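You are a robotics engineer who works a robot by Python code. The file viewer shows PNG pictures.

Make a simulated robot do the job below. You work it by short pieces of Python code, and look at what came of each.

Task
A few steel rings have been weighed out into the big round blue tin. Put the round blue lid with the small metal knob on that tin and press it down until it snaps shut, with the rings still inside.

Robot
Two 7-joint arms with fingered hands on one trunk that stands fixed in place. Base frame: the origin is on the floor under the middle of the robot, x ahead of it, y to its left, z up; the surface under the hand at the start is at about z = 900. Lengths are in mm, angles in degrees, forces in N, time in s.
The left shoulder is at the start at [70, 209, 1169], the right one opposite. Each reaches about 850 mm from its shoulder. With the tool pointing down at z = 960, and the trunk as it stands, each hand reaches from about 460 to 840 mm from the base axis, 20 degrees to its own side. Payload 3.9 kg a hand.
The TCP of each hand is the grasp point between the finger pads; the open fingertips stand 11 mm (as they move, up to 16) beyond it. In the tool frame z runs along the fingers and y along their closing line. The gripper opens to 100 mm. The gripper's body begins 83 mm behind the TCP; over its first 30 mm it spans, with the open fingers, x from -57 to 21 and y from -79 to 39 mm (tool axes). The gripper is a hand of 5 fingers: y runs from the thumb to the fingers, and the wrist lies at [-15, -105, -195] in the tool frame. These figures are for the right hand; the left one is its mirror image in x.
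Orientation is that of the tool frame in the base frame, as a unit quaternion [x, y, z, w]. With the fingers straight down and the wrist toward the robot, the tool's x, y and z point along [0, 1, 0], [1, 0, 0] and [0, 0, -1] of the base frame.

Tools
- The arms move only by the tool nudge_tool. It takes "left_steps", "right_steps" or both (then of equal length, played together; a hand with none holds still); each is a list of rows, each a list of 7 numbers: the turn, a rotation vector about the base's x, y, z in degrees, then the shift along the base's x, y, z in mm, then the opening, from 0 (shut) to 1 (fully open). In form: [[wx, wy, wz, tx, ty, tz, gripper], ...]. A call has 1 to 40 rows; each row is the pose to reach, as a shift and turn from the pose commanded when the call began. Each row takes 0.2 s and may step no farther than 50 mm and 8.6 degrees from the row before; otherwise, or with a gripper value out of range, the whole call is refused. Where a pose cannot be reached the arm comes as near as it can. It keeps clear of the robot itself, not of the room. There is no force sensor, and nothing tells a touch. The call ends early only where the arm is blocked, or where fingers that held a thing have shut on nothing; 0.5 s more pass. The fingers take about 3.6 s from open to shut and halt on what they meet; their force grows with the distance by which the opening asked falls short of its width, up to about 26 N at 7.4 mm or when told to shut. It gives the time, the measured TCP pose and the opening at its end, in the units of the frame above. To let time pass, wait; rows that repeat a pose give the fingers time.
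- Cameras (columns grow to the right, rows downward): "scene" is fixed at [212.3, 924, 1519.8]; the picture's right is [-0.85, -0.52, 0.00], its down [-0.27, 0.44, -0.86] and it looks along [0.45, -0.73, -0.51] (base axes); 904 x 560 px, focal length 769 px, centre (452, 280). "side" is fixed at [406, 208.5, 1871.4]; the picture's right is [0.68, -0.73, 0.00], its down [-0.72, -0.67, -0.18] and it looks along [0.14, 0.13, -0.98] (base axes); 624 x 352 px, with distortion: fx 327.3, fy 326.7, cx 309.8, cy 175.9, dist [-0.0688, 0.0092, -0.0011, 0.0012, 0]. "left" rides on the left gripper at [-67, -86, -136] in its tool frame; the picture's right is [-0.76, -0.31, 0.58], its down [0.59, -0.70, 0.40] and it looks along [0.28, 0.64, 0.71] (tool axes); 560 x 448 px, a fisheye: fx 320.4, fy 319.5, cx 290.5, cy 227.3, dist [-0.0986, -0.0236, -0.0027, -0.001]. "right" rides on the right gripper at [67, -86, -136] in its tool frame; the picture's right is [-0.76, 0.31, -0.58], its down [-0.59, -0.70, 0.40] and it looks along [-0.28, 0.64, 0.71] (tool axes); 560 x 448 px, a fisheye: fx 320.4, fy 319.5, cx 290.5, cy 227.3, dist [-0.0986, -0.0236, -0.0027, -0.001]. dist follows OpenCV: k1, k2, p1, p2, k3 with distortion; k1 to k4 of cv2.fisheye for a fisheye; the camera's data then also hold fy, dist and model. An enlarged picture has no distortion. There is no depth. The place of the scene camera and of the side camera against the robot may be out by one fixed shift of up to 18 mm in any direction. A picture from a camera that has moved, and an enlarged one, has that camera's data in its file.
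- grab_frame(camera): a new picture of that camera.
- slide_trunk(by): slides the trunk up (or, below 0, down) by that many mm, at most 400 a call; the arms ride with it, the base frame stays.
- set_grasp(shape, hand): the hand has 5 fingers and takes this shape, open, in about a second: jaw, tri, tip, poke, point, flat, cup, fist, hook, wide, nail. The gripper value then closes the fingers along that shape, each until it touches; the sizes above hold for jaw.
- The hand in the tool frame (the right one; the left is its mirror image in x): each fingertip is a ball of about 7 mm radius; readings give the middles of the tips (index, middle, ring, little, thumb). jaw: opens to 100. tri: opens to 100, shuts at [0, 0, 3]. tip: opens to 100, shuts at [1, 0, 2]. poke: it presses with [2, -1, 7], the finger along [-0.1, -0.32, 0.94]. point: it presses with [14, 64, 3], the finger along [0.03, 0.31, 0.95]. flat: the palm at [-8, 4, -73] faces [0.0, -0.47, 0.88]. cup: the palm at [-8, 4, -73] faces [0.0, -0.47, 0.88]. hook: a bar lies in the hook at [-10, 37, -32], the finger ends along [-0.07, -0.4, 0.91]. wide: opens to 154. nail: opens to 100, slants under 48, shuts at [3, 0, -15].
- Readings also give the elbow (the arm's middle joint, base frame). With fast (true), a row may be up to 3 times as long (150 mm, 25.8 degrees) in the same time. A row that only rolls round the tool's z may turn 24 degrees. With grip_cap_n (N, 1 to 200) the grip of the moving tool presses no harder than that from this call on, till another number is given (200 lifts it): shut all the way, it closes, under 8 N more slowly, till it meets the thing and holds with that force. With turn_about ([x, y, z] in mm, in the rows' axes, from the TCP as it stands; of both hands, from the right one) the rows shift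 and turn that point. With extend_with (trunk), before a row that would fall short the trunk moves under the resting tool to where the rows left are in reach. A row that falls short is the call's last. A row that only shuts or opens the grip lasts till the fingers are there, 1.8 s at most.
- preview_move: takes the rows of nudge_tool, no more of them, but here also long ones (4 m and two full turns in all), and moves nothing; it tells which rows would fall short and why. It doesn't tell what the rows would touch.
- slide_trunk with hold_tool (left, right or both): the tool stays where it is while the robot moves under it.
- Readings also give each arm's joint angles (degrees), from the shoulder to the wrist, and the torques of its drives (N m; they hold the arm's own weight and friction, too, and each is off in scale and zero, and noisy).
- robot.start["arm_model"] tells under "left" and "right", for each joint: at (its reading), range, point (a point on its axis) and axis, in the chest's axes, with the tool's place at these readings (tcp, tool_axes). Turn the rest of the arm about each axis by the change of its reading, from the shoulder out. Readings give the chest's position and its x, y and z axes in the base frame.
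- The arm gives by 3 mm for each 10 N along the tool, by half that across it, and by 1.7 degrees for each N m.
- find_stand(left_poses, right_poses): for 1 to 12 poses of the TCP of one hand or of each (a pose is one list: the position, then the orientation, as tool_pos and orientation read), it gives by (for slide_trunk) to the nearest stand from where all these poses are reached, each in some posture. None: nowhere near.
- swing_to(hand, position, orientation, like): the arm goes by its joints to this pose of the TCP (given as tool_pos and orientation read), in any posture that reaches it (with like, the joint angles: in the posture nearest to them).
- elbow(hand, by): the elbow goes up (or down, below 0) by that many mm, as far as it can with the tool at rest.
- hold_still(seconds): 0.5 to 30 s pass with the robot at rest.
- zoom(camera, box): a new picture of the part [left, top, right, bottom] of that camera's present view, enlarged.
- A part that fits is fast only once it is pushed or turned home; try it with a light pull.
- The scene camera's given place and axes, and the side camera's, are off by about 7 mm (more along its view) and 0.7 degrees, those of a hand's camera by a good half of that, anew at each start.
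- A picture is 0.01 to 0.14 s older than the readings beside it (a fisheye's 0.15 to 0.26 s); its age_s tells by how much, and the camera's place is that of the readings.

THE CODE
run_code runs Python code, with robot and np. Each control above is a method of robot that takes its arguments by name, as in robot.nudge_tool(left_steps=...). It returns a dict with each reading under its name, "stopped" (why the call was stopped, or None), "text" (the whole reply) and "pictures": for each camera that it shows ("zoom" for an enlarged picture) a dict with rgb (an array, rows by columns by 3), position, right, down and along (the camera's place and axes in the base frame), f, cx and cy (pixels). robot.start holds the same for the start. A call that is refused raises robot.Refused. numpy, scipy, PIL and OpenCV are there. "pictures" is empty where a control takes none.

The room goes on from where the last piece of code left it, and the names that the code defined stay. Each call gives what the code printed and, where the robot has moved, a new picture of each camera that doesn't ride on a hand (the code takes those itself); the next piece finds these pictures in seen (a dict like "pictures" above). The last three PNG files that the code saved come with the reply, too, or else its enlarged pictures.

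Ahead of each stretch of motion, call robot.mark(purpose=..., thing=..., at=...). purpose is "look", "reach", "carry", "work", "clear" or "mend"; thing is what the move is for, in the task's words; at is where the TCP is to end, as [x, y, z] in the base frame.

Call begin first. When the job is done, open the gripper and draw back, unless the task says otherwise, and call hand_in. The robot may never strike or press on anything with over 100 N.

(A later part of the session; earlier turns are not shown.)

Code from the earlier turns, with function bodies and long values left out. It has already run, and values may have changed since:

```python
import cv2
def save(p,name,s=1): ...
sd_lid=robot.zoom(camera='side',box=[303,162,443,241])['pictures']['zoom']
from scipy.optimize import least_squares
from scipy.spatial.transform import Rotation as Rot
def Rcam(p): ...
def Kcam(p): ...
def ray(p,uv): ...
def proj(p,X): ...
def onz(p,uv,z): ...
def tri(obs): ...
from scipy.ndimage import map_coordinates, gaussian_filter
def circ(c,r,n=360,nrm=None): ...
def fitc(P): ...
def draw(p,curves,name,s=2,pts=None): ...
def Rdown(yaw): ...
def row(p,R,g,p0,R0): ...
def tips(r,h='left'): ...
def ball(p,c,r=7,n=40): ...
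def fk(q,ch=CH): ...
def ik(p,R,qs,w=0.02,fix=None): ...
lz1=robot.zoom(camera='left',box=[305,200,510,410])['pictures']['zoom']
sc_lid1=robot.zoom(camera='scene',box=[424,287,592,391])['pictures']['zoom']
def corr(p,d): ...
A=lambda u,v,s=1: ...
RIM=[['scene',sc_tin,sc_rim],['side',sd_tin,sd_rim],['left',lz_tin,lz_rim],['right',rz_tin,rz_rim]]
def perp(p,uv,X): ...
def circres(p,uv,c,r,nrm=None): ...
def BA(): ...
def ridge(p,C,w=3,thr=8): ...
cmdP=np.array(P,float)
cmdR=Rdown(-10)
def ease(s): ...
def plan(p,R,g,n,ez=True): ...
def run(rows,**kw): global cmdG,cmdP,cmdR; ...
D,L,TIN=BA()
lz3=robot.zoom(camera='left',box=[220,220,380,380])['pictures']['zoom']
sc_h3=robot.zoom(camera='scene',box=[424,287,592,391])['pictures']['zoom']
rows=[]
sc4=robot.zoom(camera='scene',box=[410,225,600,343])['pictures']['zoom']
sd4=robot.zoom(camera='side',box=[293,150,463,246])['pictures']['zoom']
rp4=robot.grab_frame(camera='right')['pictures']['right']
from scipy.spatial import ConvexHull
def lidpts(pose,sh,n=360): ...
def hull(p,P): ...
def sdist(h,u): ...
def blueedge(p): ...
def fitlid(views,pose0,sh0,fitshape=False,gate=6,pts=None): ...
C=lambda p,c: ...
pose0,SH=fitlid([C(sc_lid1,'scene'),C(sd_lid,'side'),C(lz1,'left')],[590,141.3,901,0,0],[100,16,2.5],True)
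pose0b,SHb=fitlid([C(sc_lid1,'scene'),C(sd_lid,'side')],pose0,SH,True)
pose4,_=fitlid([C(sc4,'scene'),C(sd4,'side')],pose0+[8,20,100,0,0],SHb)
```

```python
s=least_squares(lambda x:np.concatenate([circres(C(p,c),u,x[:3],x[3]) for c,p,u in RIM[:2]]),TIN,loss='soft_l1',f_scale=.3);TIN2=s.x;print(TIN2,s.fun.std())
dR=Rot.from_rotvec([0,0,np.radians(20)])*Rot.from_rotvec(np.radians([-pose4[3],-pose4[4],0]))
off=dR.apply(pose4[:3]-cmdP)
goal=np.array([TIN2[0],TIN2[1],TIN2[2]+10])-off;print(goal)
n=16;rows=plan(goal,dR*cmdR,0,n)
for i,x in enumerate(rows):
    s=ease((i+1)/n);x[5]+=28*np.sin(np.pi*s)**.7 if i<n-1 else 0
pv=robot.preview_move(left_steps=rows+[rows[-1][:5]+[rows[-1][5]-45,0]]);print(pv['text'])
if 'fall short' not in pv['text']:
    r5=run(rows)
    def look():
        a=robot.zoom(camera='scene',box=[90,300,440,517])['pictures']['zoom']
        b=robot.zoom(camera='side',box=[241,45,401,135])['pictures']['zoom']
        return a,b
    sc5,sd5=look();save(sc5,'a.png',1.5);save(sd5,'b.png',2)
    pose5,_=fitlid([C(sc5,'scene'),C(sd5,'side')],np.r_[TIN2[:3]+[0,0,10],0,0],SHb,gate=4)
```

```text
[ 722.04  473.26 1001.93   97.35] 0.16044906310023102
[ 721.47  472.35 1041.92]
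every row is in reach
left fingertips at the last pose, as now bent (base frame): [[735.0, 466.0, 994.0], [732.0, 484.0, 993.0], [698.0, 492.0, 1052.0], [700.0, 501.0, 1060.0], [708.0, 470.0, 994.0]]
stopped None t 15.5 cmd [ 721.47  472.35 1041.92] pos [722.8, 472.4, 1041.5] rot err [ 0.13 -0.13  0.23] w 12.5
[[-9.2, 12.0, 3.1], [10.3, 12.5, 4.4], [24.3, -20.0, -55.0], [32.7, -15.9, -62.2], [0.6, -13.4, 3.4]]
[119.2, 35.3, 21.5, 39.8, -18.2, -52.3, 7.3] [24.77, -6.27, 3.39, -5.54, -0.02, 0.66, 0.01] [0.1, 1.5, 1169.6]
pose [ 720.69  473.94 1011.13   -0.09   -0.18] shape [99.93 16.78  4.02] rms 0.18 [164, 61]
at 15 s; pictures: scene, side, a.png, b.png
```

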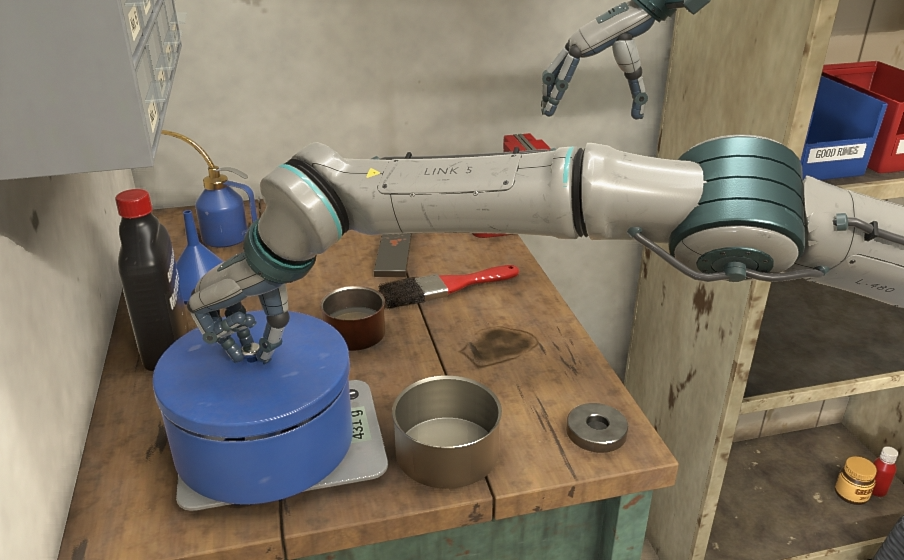

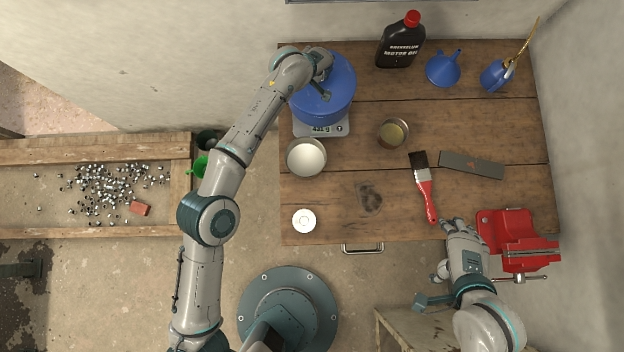

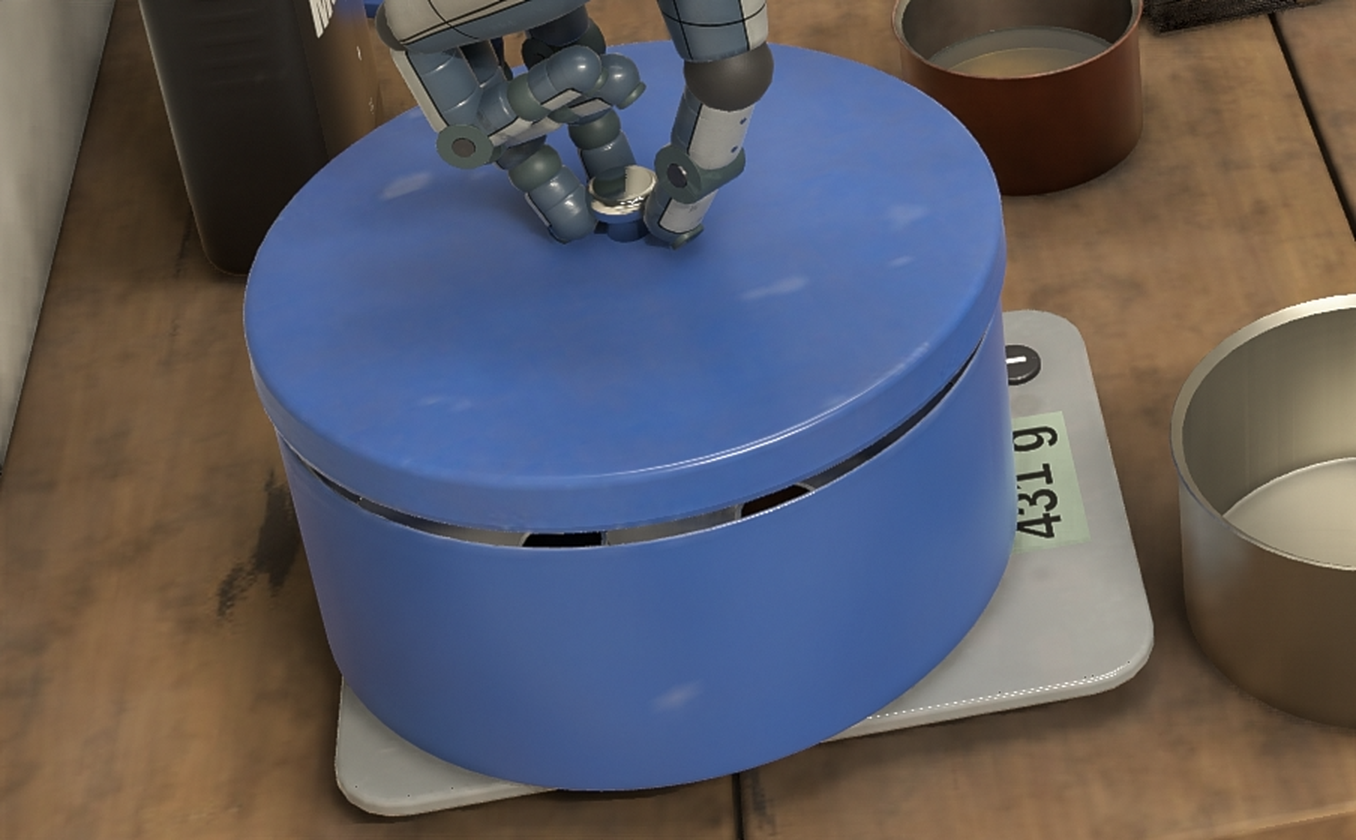

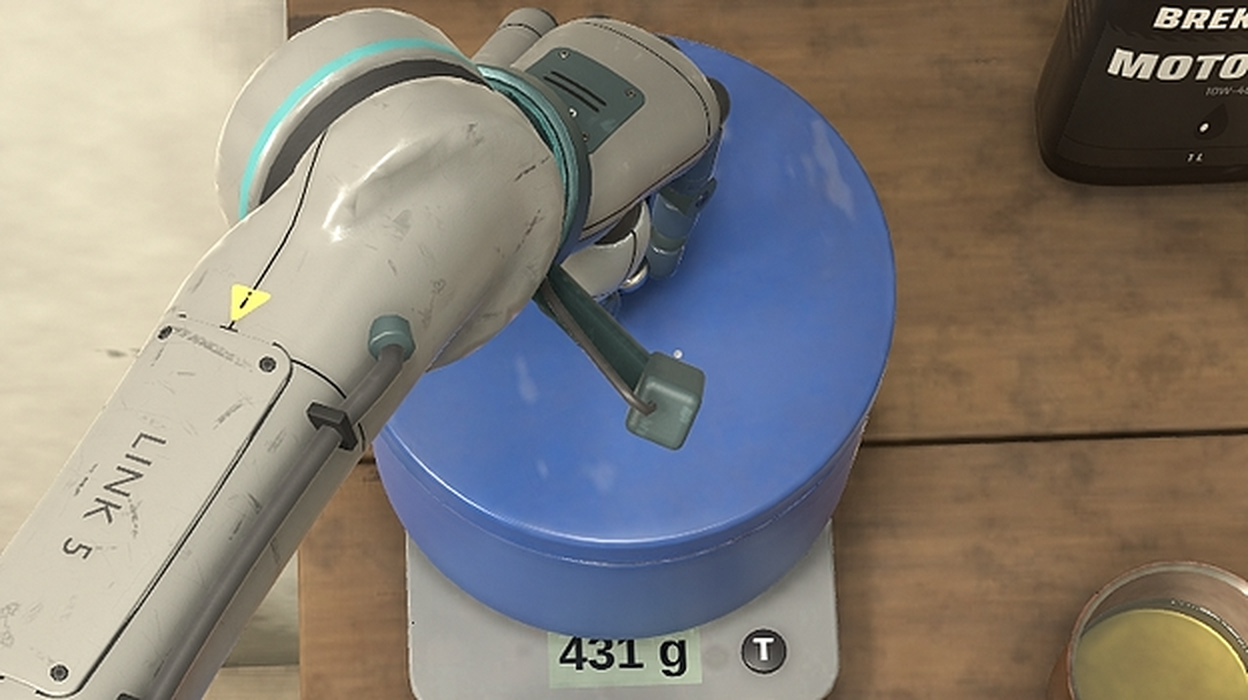

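```python
def ov(p,c,pose,name,s):
    q=C(p,c);P=lidpts(pose,SHb,120);h=hull(q,P)
    draw(q,[P[h.vertices],circ(TIN2[:3],TIN2[3],120)],name,s)
ov(sc5,'scene',pose5,'a.png',1.5);ov(sd5,'side',pose5,'b.png',2)
fitlid([C(sc5,'scene')],pose5,SHb,gate=2)
rz5=robot.zoom(camera='right',box=[120,25,220,115])['pictures']['zoom'];ov(rz5,'right',pose5,'c.png',2)
```

```text
pose [ 720.33  474.23 1011.44   -0.05   -0.16] shape [99.93 16.78  4.02] rms 0.14 [164]
at 15 s; pictures: a.png, b.png, c.png
```

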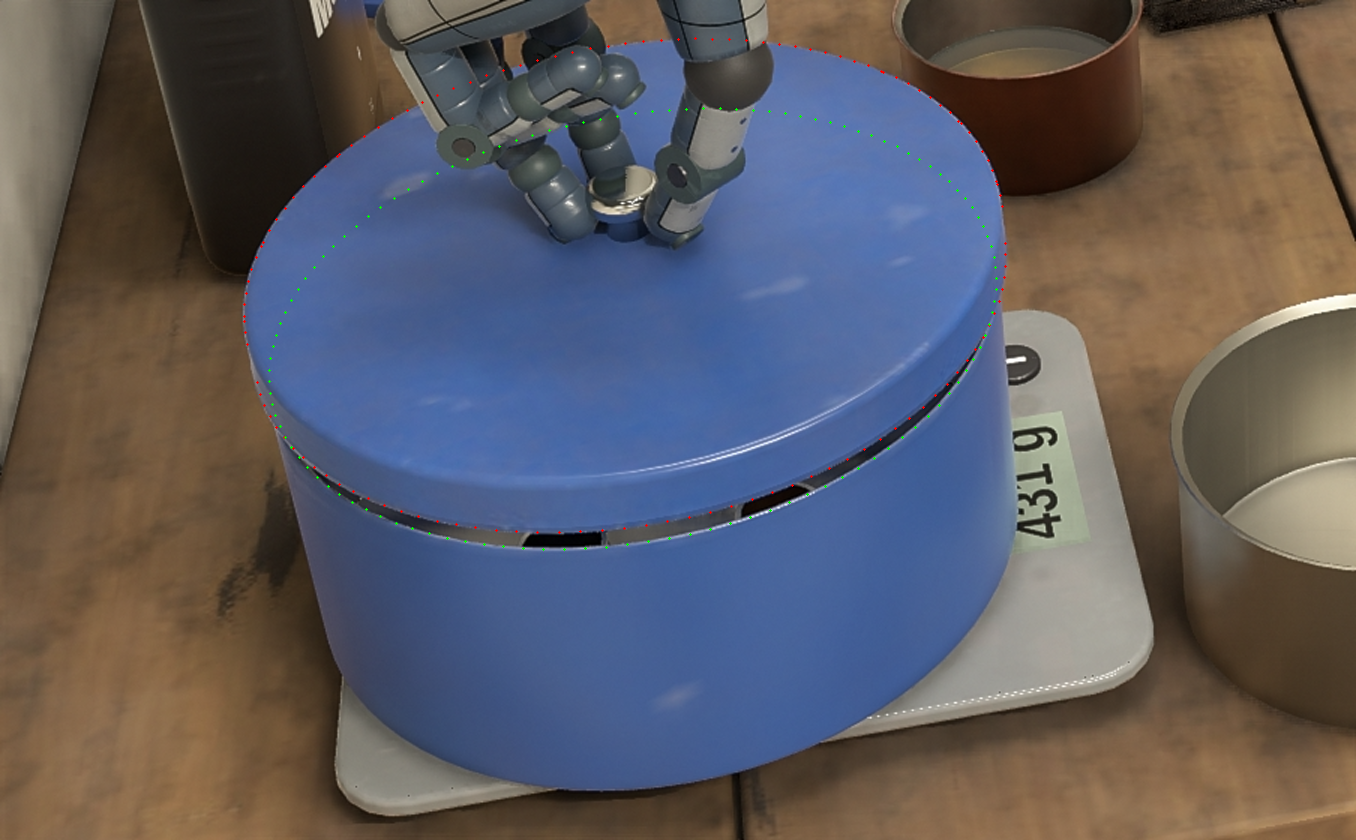

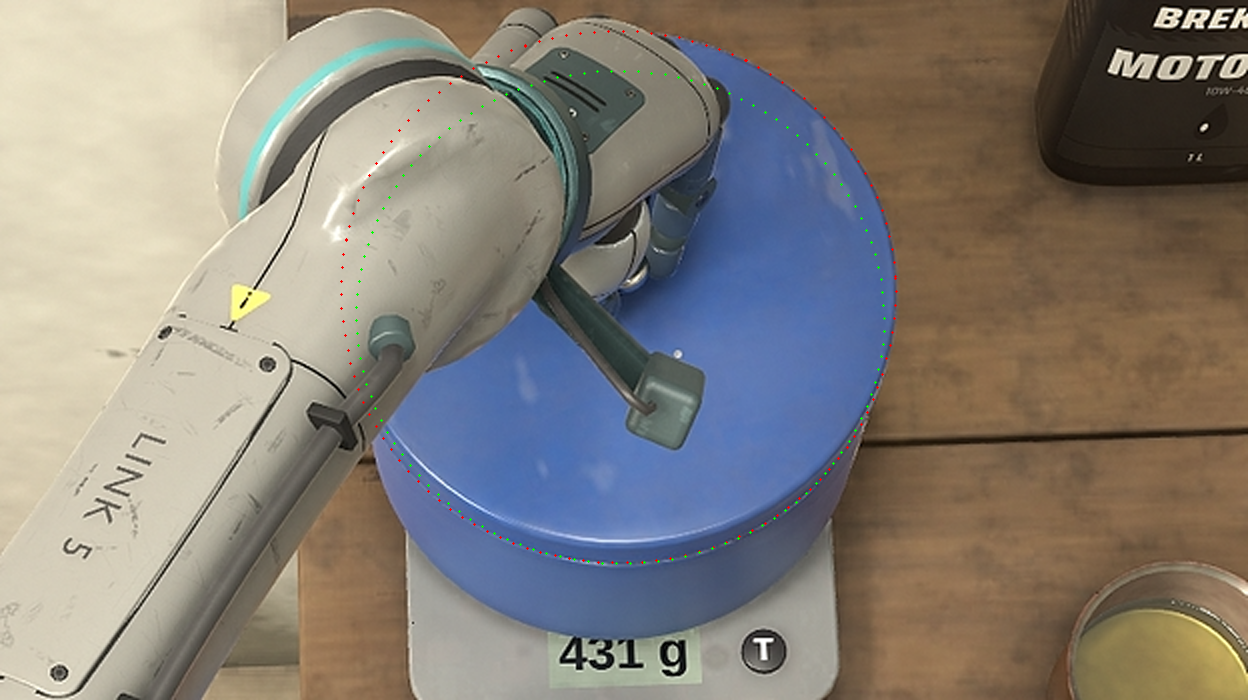

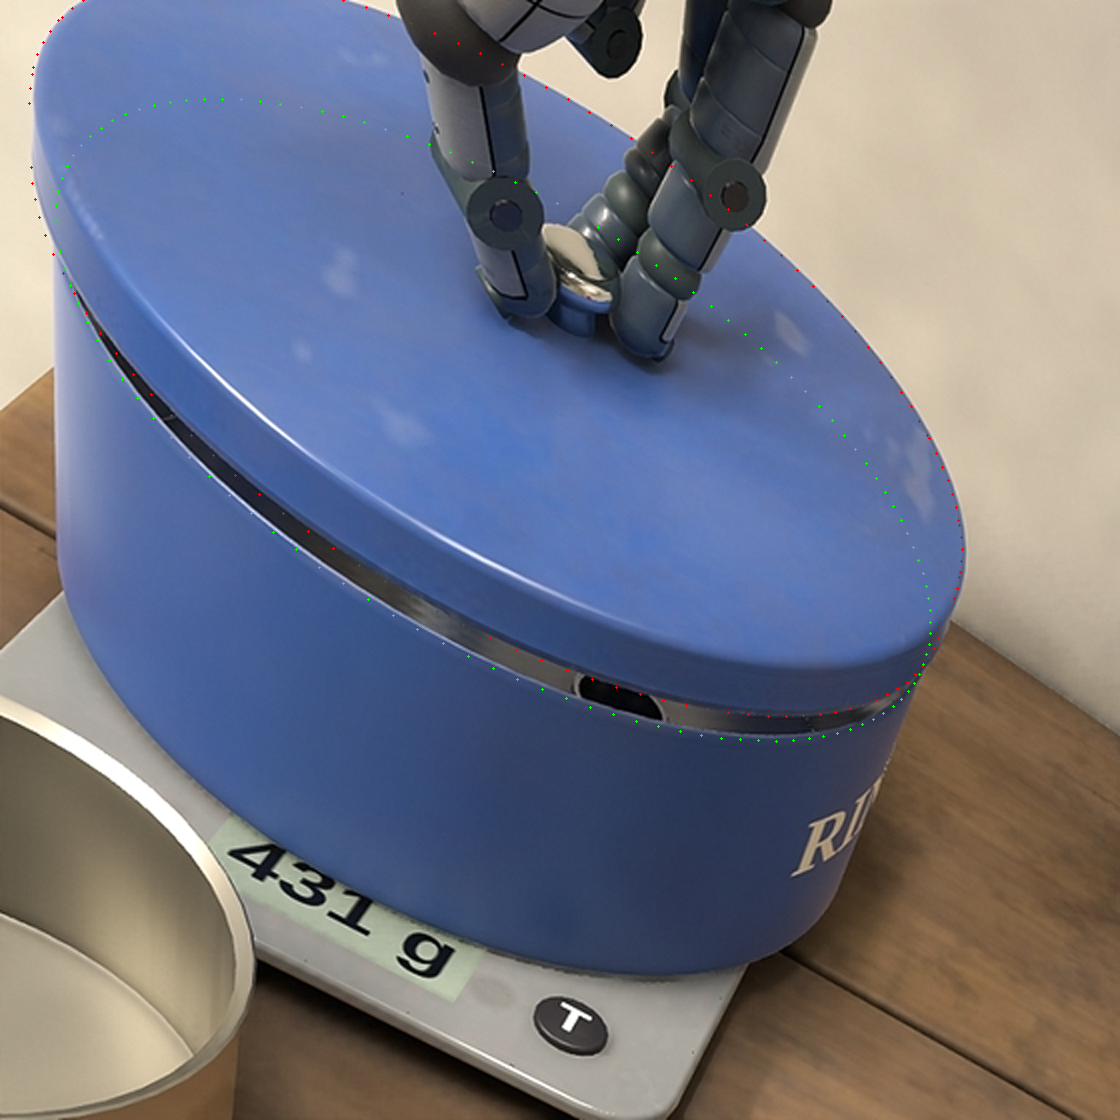

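```python
robot.mark(purpose='carry',thing='round blue lid',at=[722.8,471.8,1027])
rows=[[.05,.15,0,1.3,-.6,z,0] for z in(-2.5,-5.5,-8.5,-11.5,-14.5)]
r6=run(rows)
def check(dz,prev):
    a,b=look();c=robot.zoom(camera='right',box=[120,25,220,115])['pictures']['zoom']
    pose,_=fitlid([C(a,'scene'),C(b,'side')],np.r_[TIN2[:2],prev[2]+dz,0,0],SHb,gate=4)
    ov(a,'scene',pose,'a.png',1.5);save(b,'b.png',1.5);save(c,'c.png',1.7);return a,b,c,pose
sc6,sd6,rz6,pose6=check(-13,pose5)
```

```text
stopped None t 16.7 cmd [ 722.77  471.75 1027.42] pos [722.9, 473.6, 1027.7] rot err [-0.01 -0.21  0.23] w 12.5
[[-9.2, 12.0, 3.1], [10.3, 12.5, 4.4], [24.3, -20.0, -55.0], [32.7, -15.9, -62.2], [0.6, -13.4, 3.4]]
[117.6, 35.3, 21.6, 39.7, -18.1, -50.7, 6.5] [24.14, -5.41, 3.4, -6.26, -0.02, 0.72, -0.06] [0.2, 1.3, 1169.6]
pose [722.38 473.85 996.82  -0.4   -0.19] shape [99.93 16.78  4.02] rms 0.19 [129, 58]
at 17 s; pictures: scene, side, a.png, b.png, c.png
```

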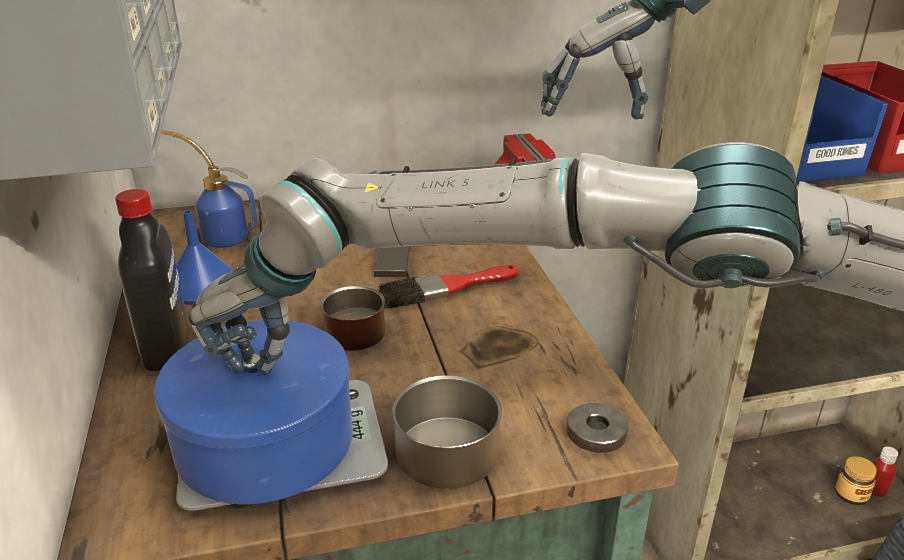

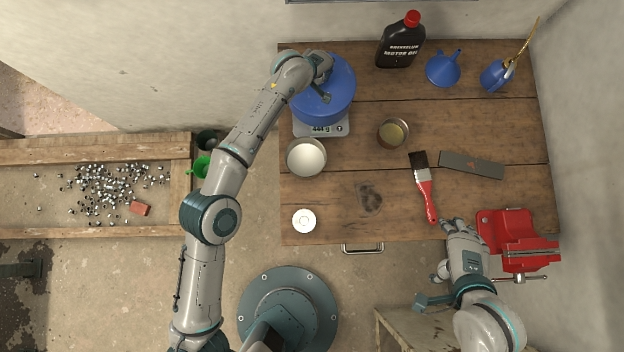

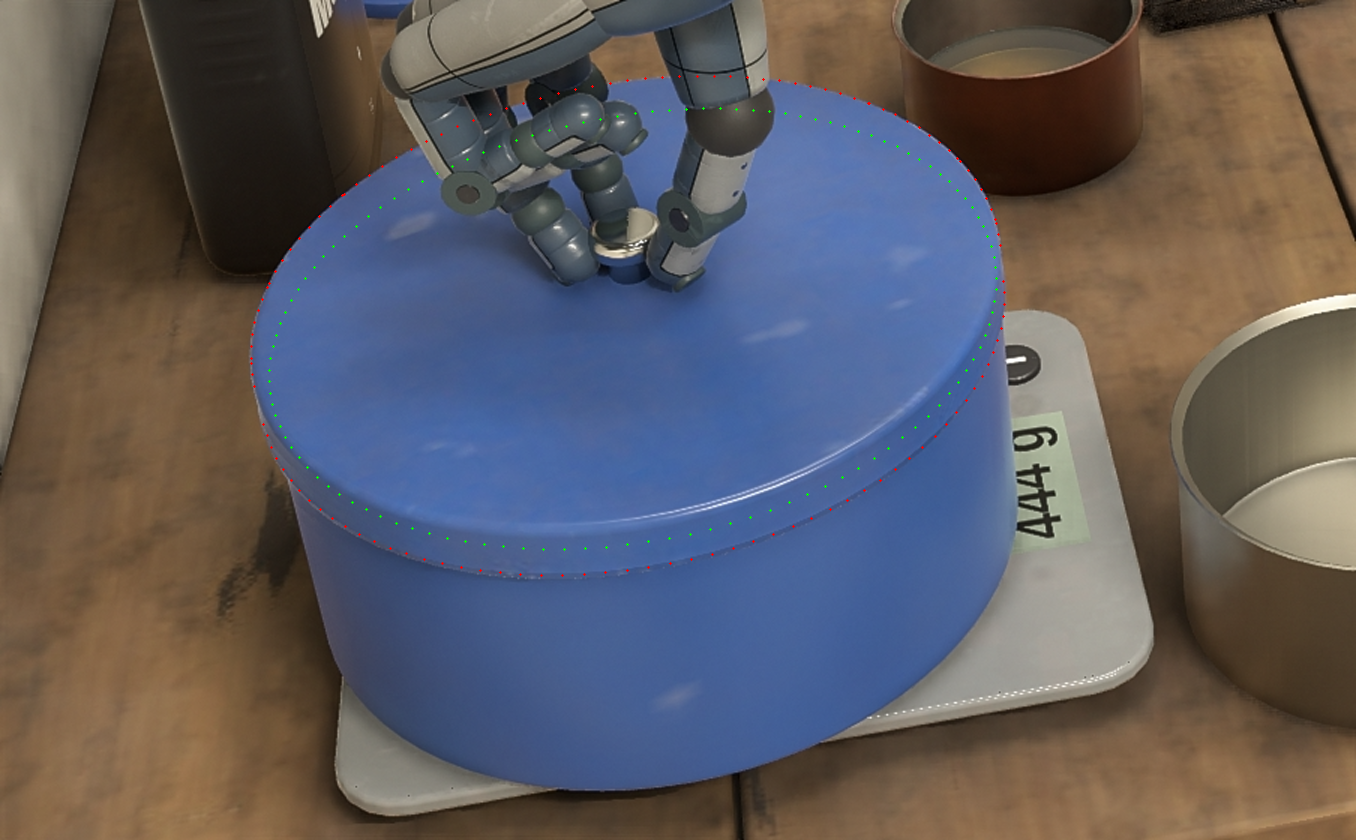

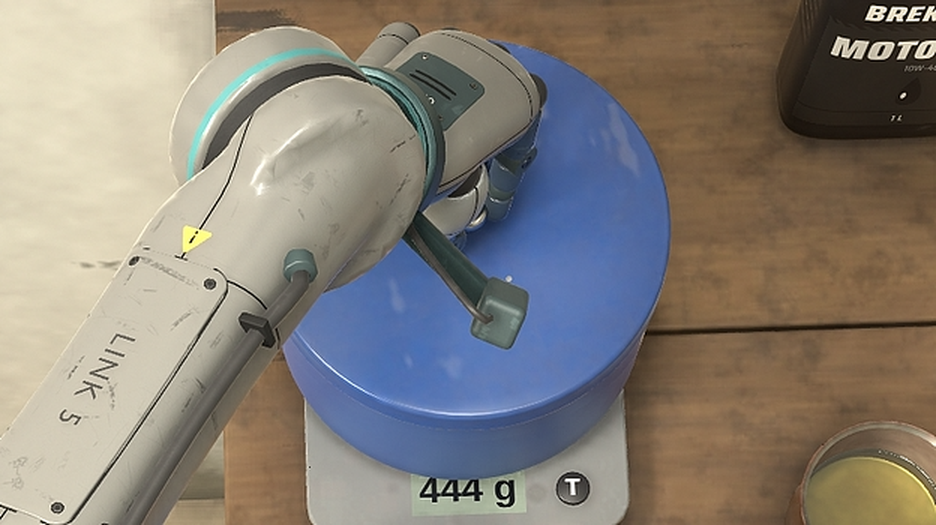

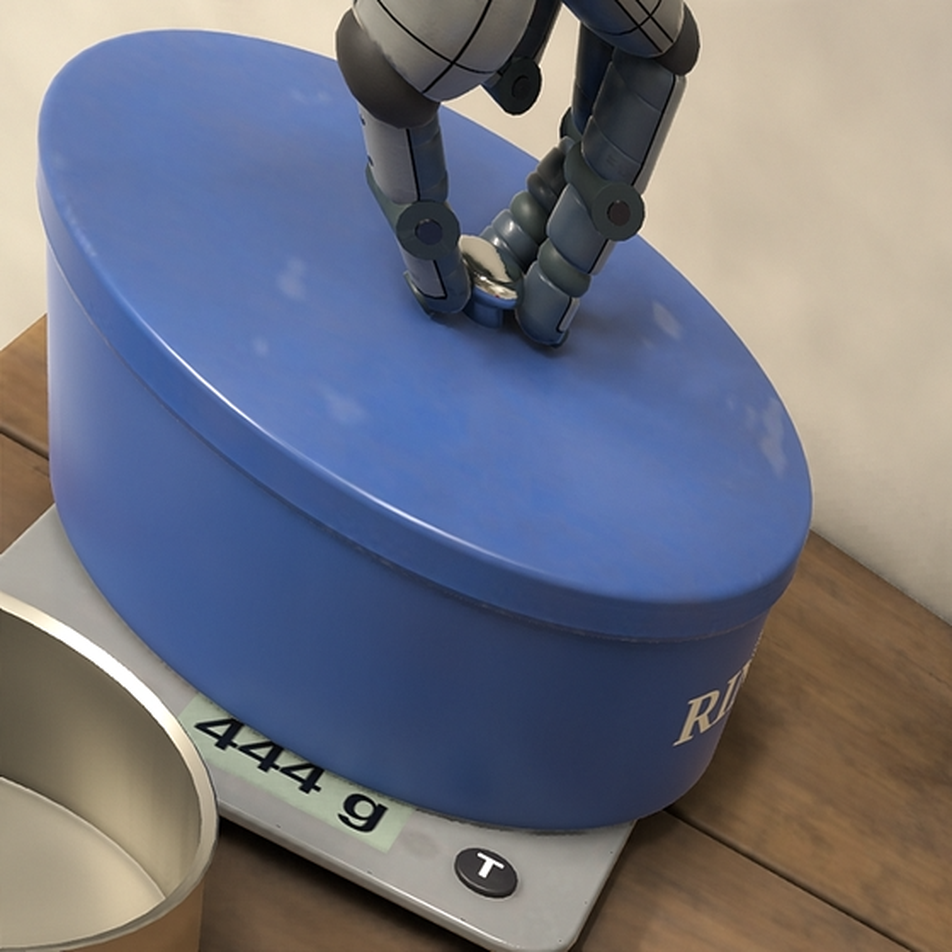

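```python
robot.mark(purpose='work',thing='round blue lid, pressed onto the tin',at=[722.7,471.4,1013])
rows=[[.2,.1,0,-.1,-.4,z,0] for z in np.linspace(-2,-14,7)]
r7=run(rows)
sc7,sd7,rz7,pose7=check(-7,pose6)
```

```text
stopped None t 18.4 cmd [ 722.67  471.35 1013.42] pos [722.7, 471.3, 1019.3] rot err [ 0.36 -0.34  0.3 ] w 11.8
[[-7.5, 11.6, 3.8], [8.2, 12.3, 4.7], [24.3, -20.0, -55.0], [32.7, -15.9, -62.2], [0.6, -13.4, 3.4]]
[117.3, 35.1, 20.8, 40.6, -18.8, -49.0, 6.6] [17.48, -5.92, 2.12, -2.66, 0.1, -0.28, 0.01] [-0.8, -0.3, 1169.4]
pose [721.87 473.   988.91   0.18   0.08] shape [99.93 16.78  4.02] rms 0.16 [128, 58]
at 18 s; pictures: scene, side, a.png, b.png, c.png
```

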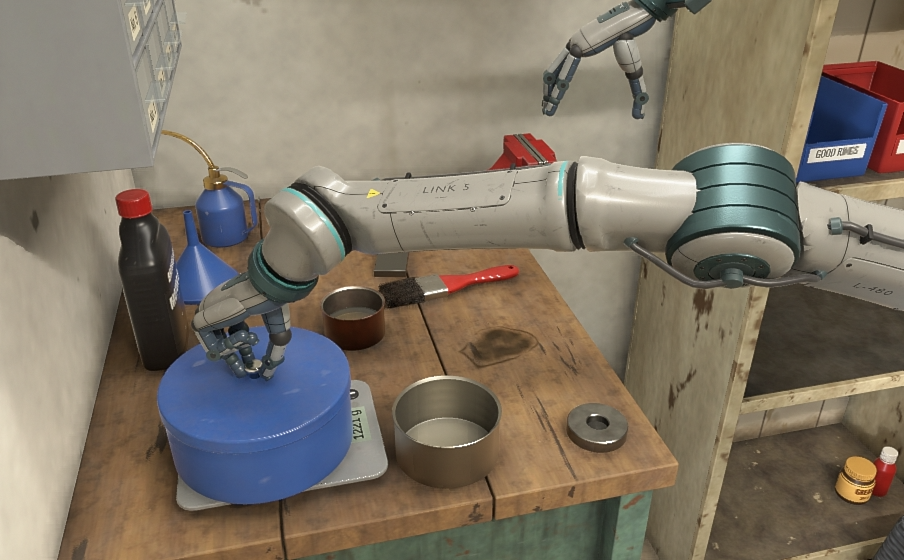

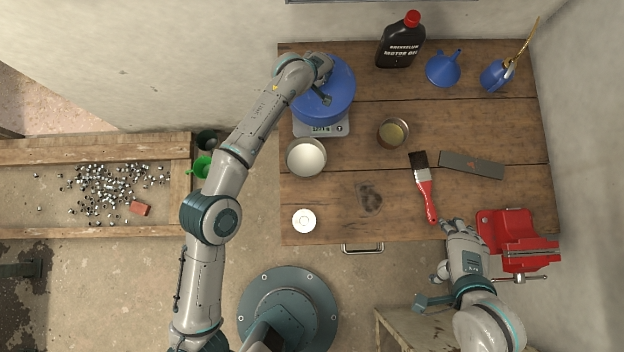

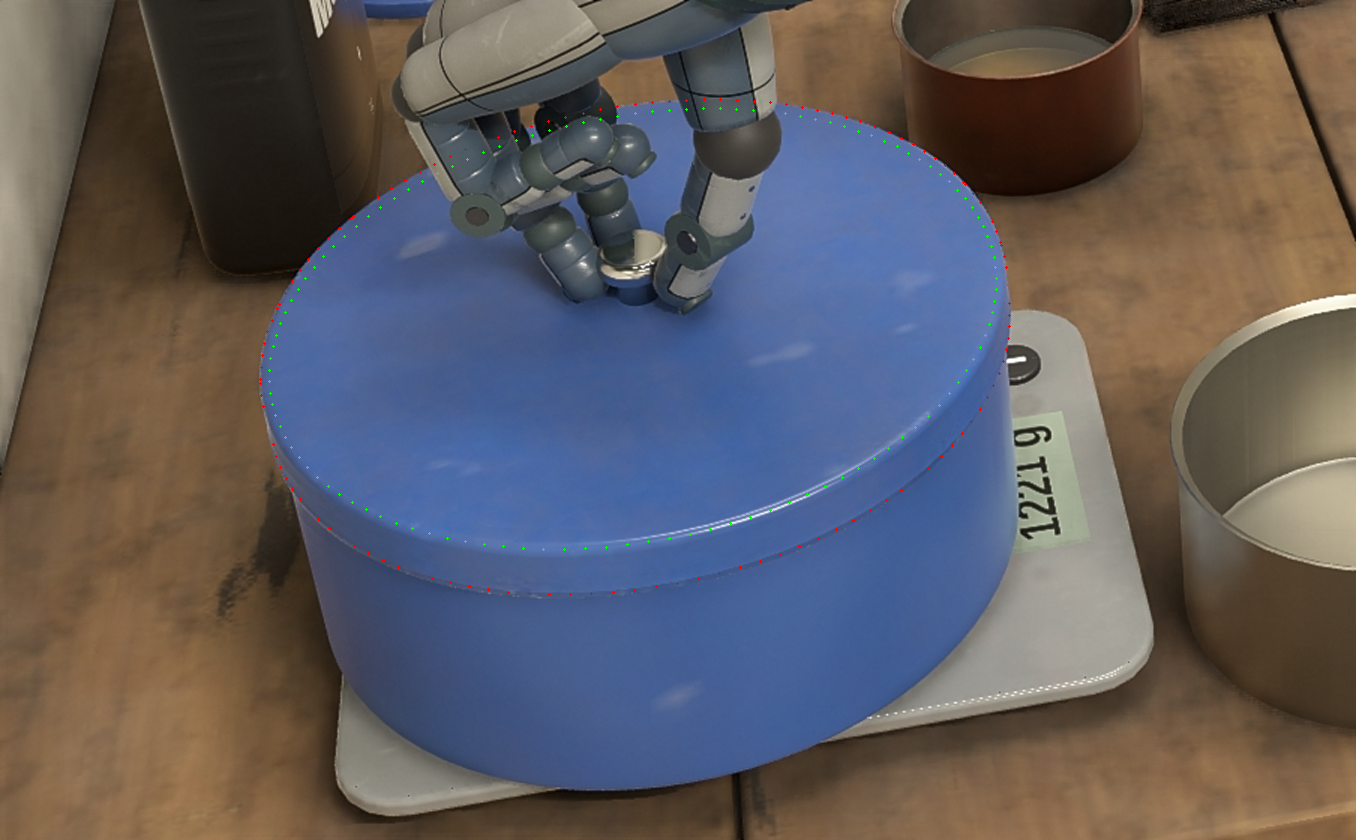

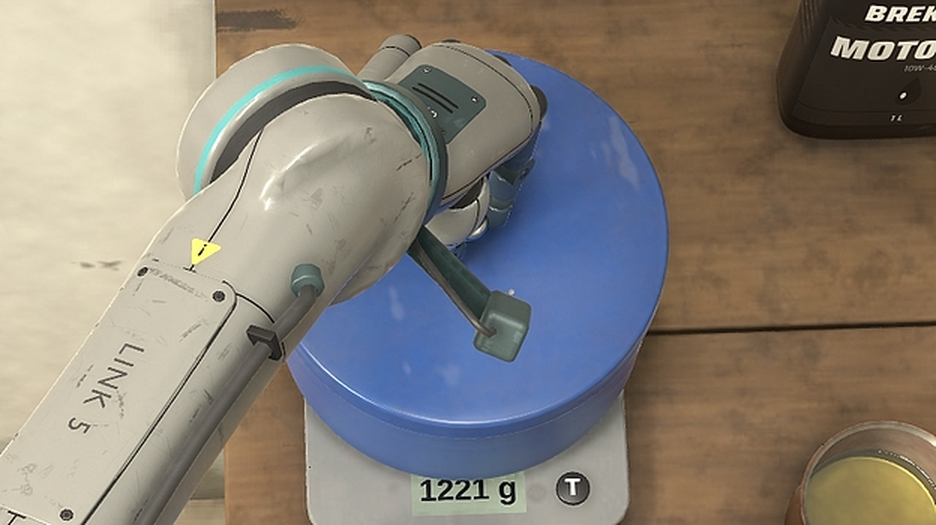

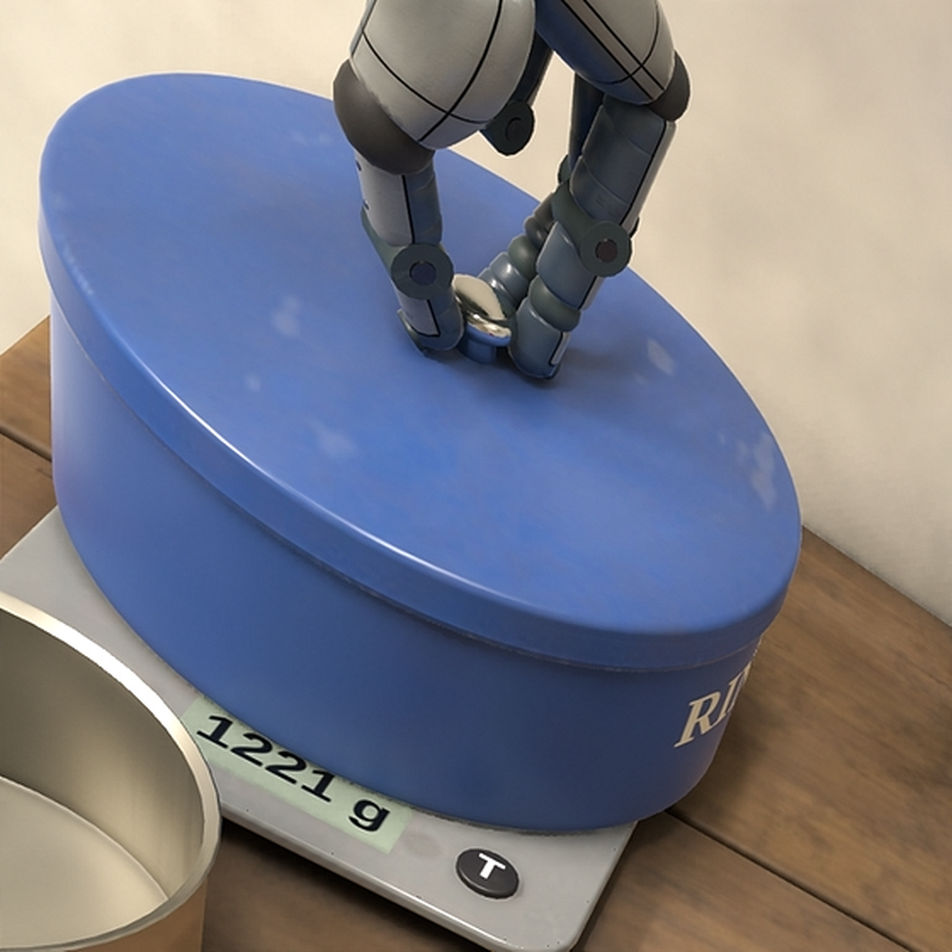

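```python
robot.mark(purpose='work',thing='round blue lid, pressed home',at=[722.7,471.4,1017])
rows=[[0,0,0,.8*s,1.0*s,-12*s,0] for s in np.linspace(1/6,1,6)]
r8=run(rows)
sc8,sd8,rz8,pose8=check(-1,pose7)
```

```text
stopped None t 19.9 cmd [ 723.47  472.35 1001.42] pos [723.1, 469.6, 1019.9] rot err [ 0.15 -0.76  0.14] w 11.4
[[-8.1, 11.2, 2.5], [9.6, 11.6, 4.3], [24.3, -20.0, -55.0], [32.7, -15.9, -62.2], [2.1, -14.1, 2.1]]
[115.9, 35.0, 21.7, 39.2, -18.1, -48.9, 5.7] [5.25, -1.13, -1.22, 0.86, -0.36, -1.09, -0.21] [-4.9, -1.6, 1170.5]
pose [721.87 472.96 988.87   0.17   0.06] shape [99.93 16.78  4.02] rms 0.19 [130, 58]
at 20 s; pictures: scene, side, a.png, b.png, c.png
```

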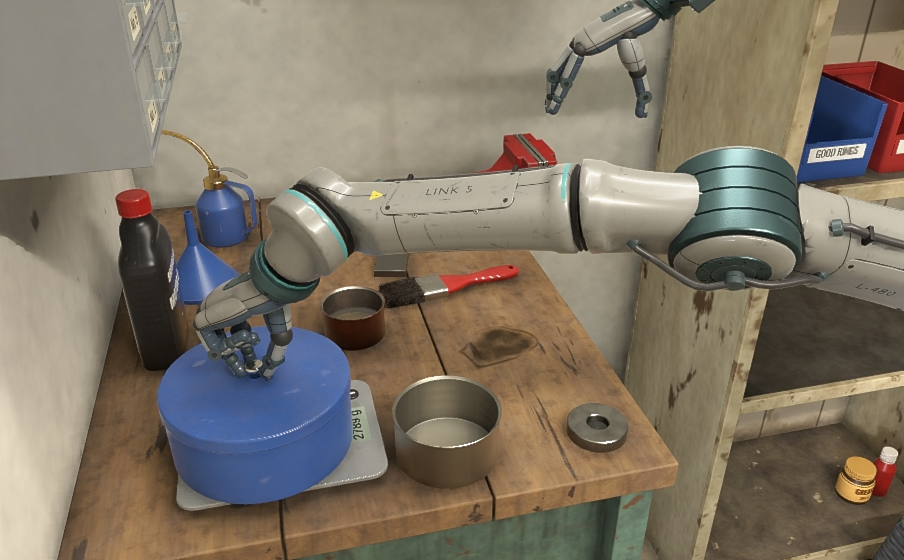

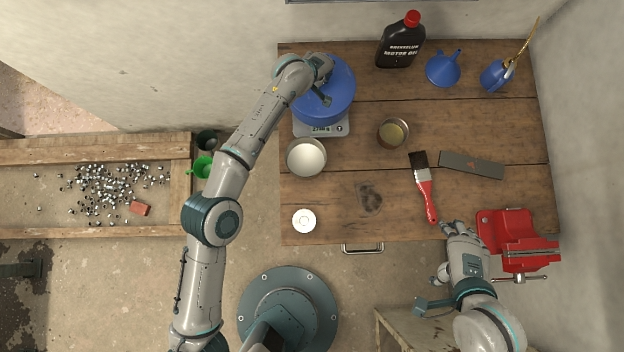

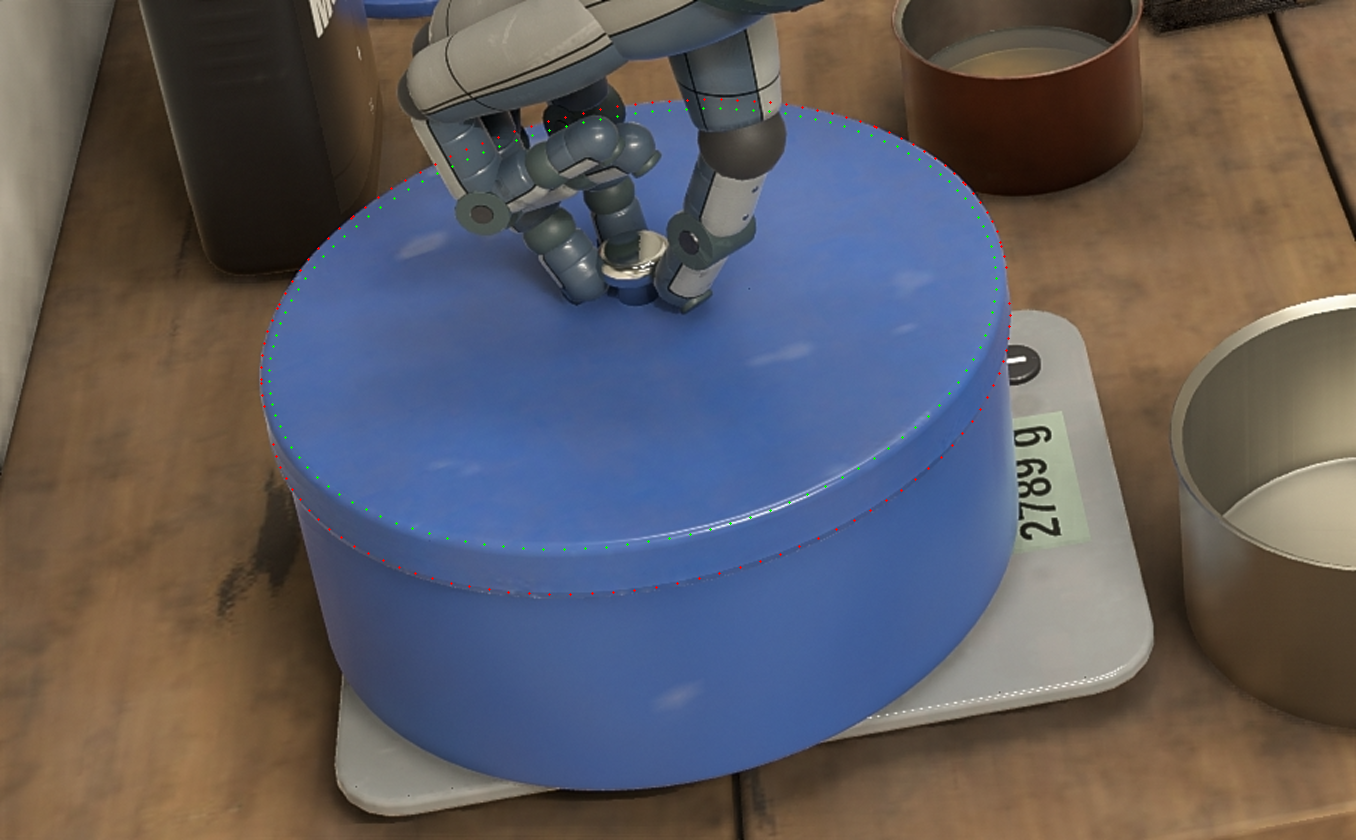

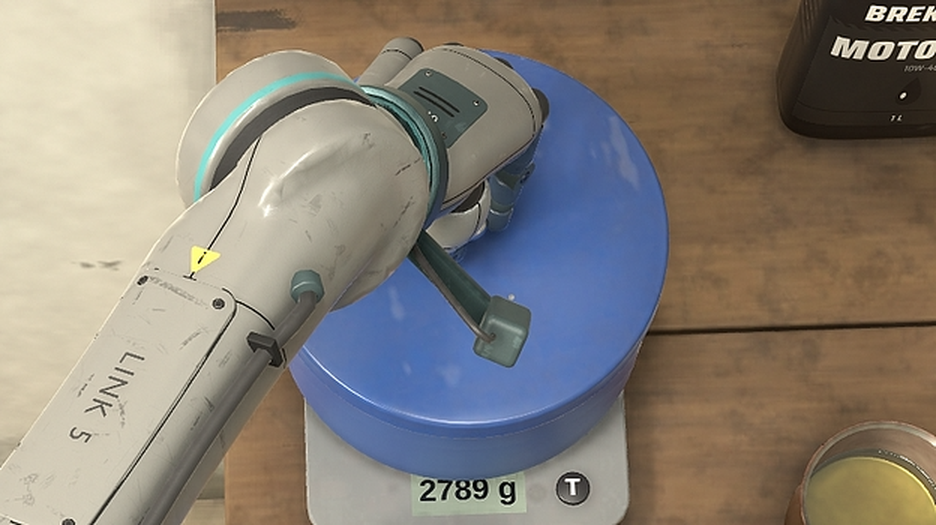

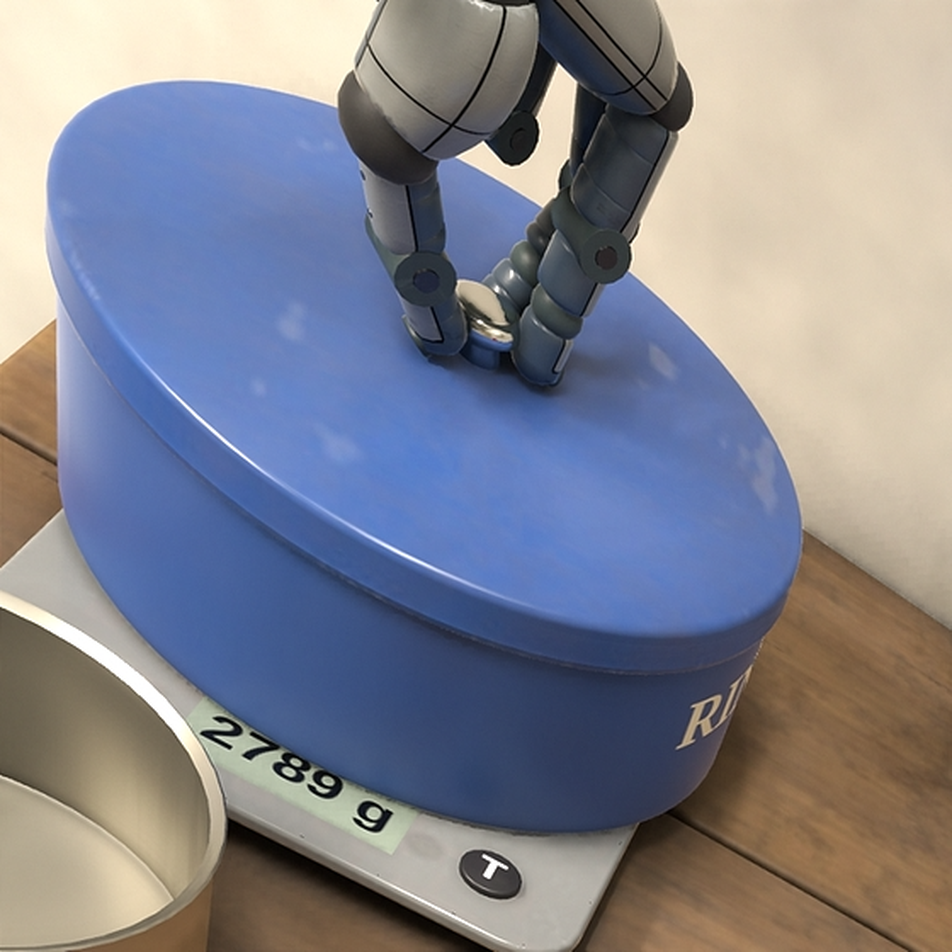

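```python
robot.mark(purpose='work',thing='round blue lid, light pull to check the snap',at=[722.5,471.2,1022.5])
r9=run(plan([722.5,471.2,1022.5],cmdR,0,7))
sc9,sd9,rz9,pose9=check(1,pose8)
```

```text
stopped None t 21.8 cmd [ 722.5  471.2 1022.5] pos [724.0, 471.6, 1023.5] rot err [-0.07 -0.13 -0.02] w 10.2
[[-8.1, 11.2, 2.5], [9.5, 10.8, 3.8], [24.3, -20.0, -55.0], [32.7, -15.9, -62.2], [0.1, -14.8, 3.8]]
[117.0, 34.9, 21.4, 39.3, -17.6, -50.7, 6.2] [24.59, -5.73, 3.26, -6.04, 0.02, 0.59, 0.06] [-1.0, -0.5, 1169.0]
pose [721.77 473.67 992.98   0.66   0.61] shape [99.93 16.78  4.02] rms 0.15 [128, 56]
at 22 s; pictures: scene, side, a.png, b.png, c.png
```

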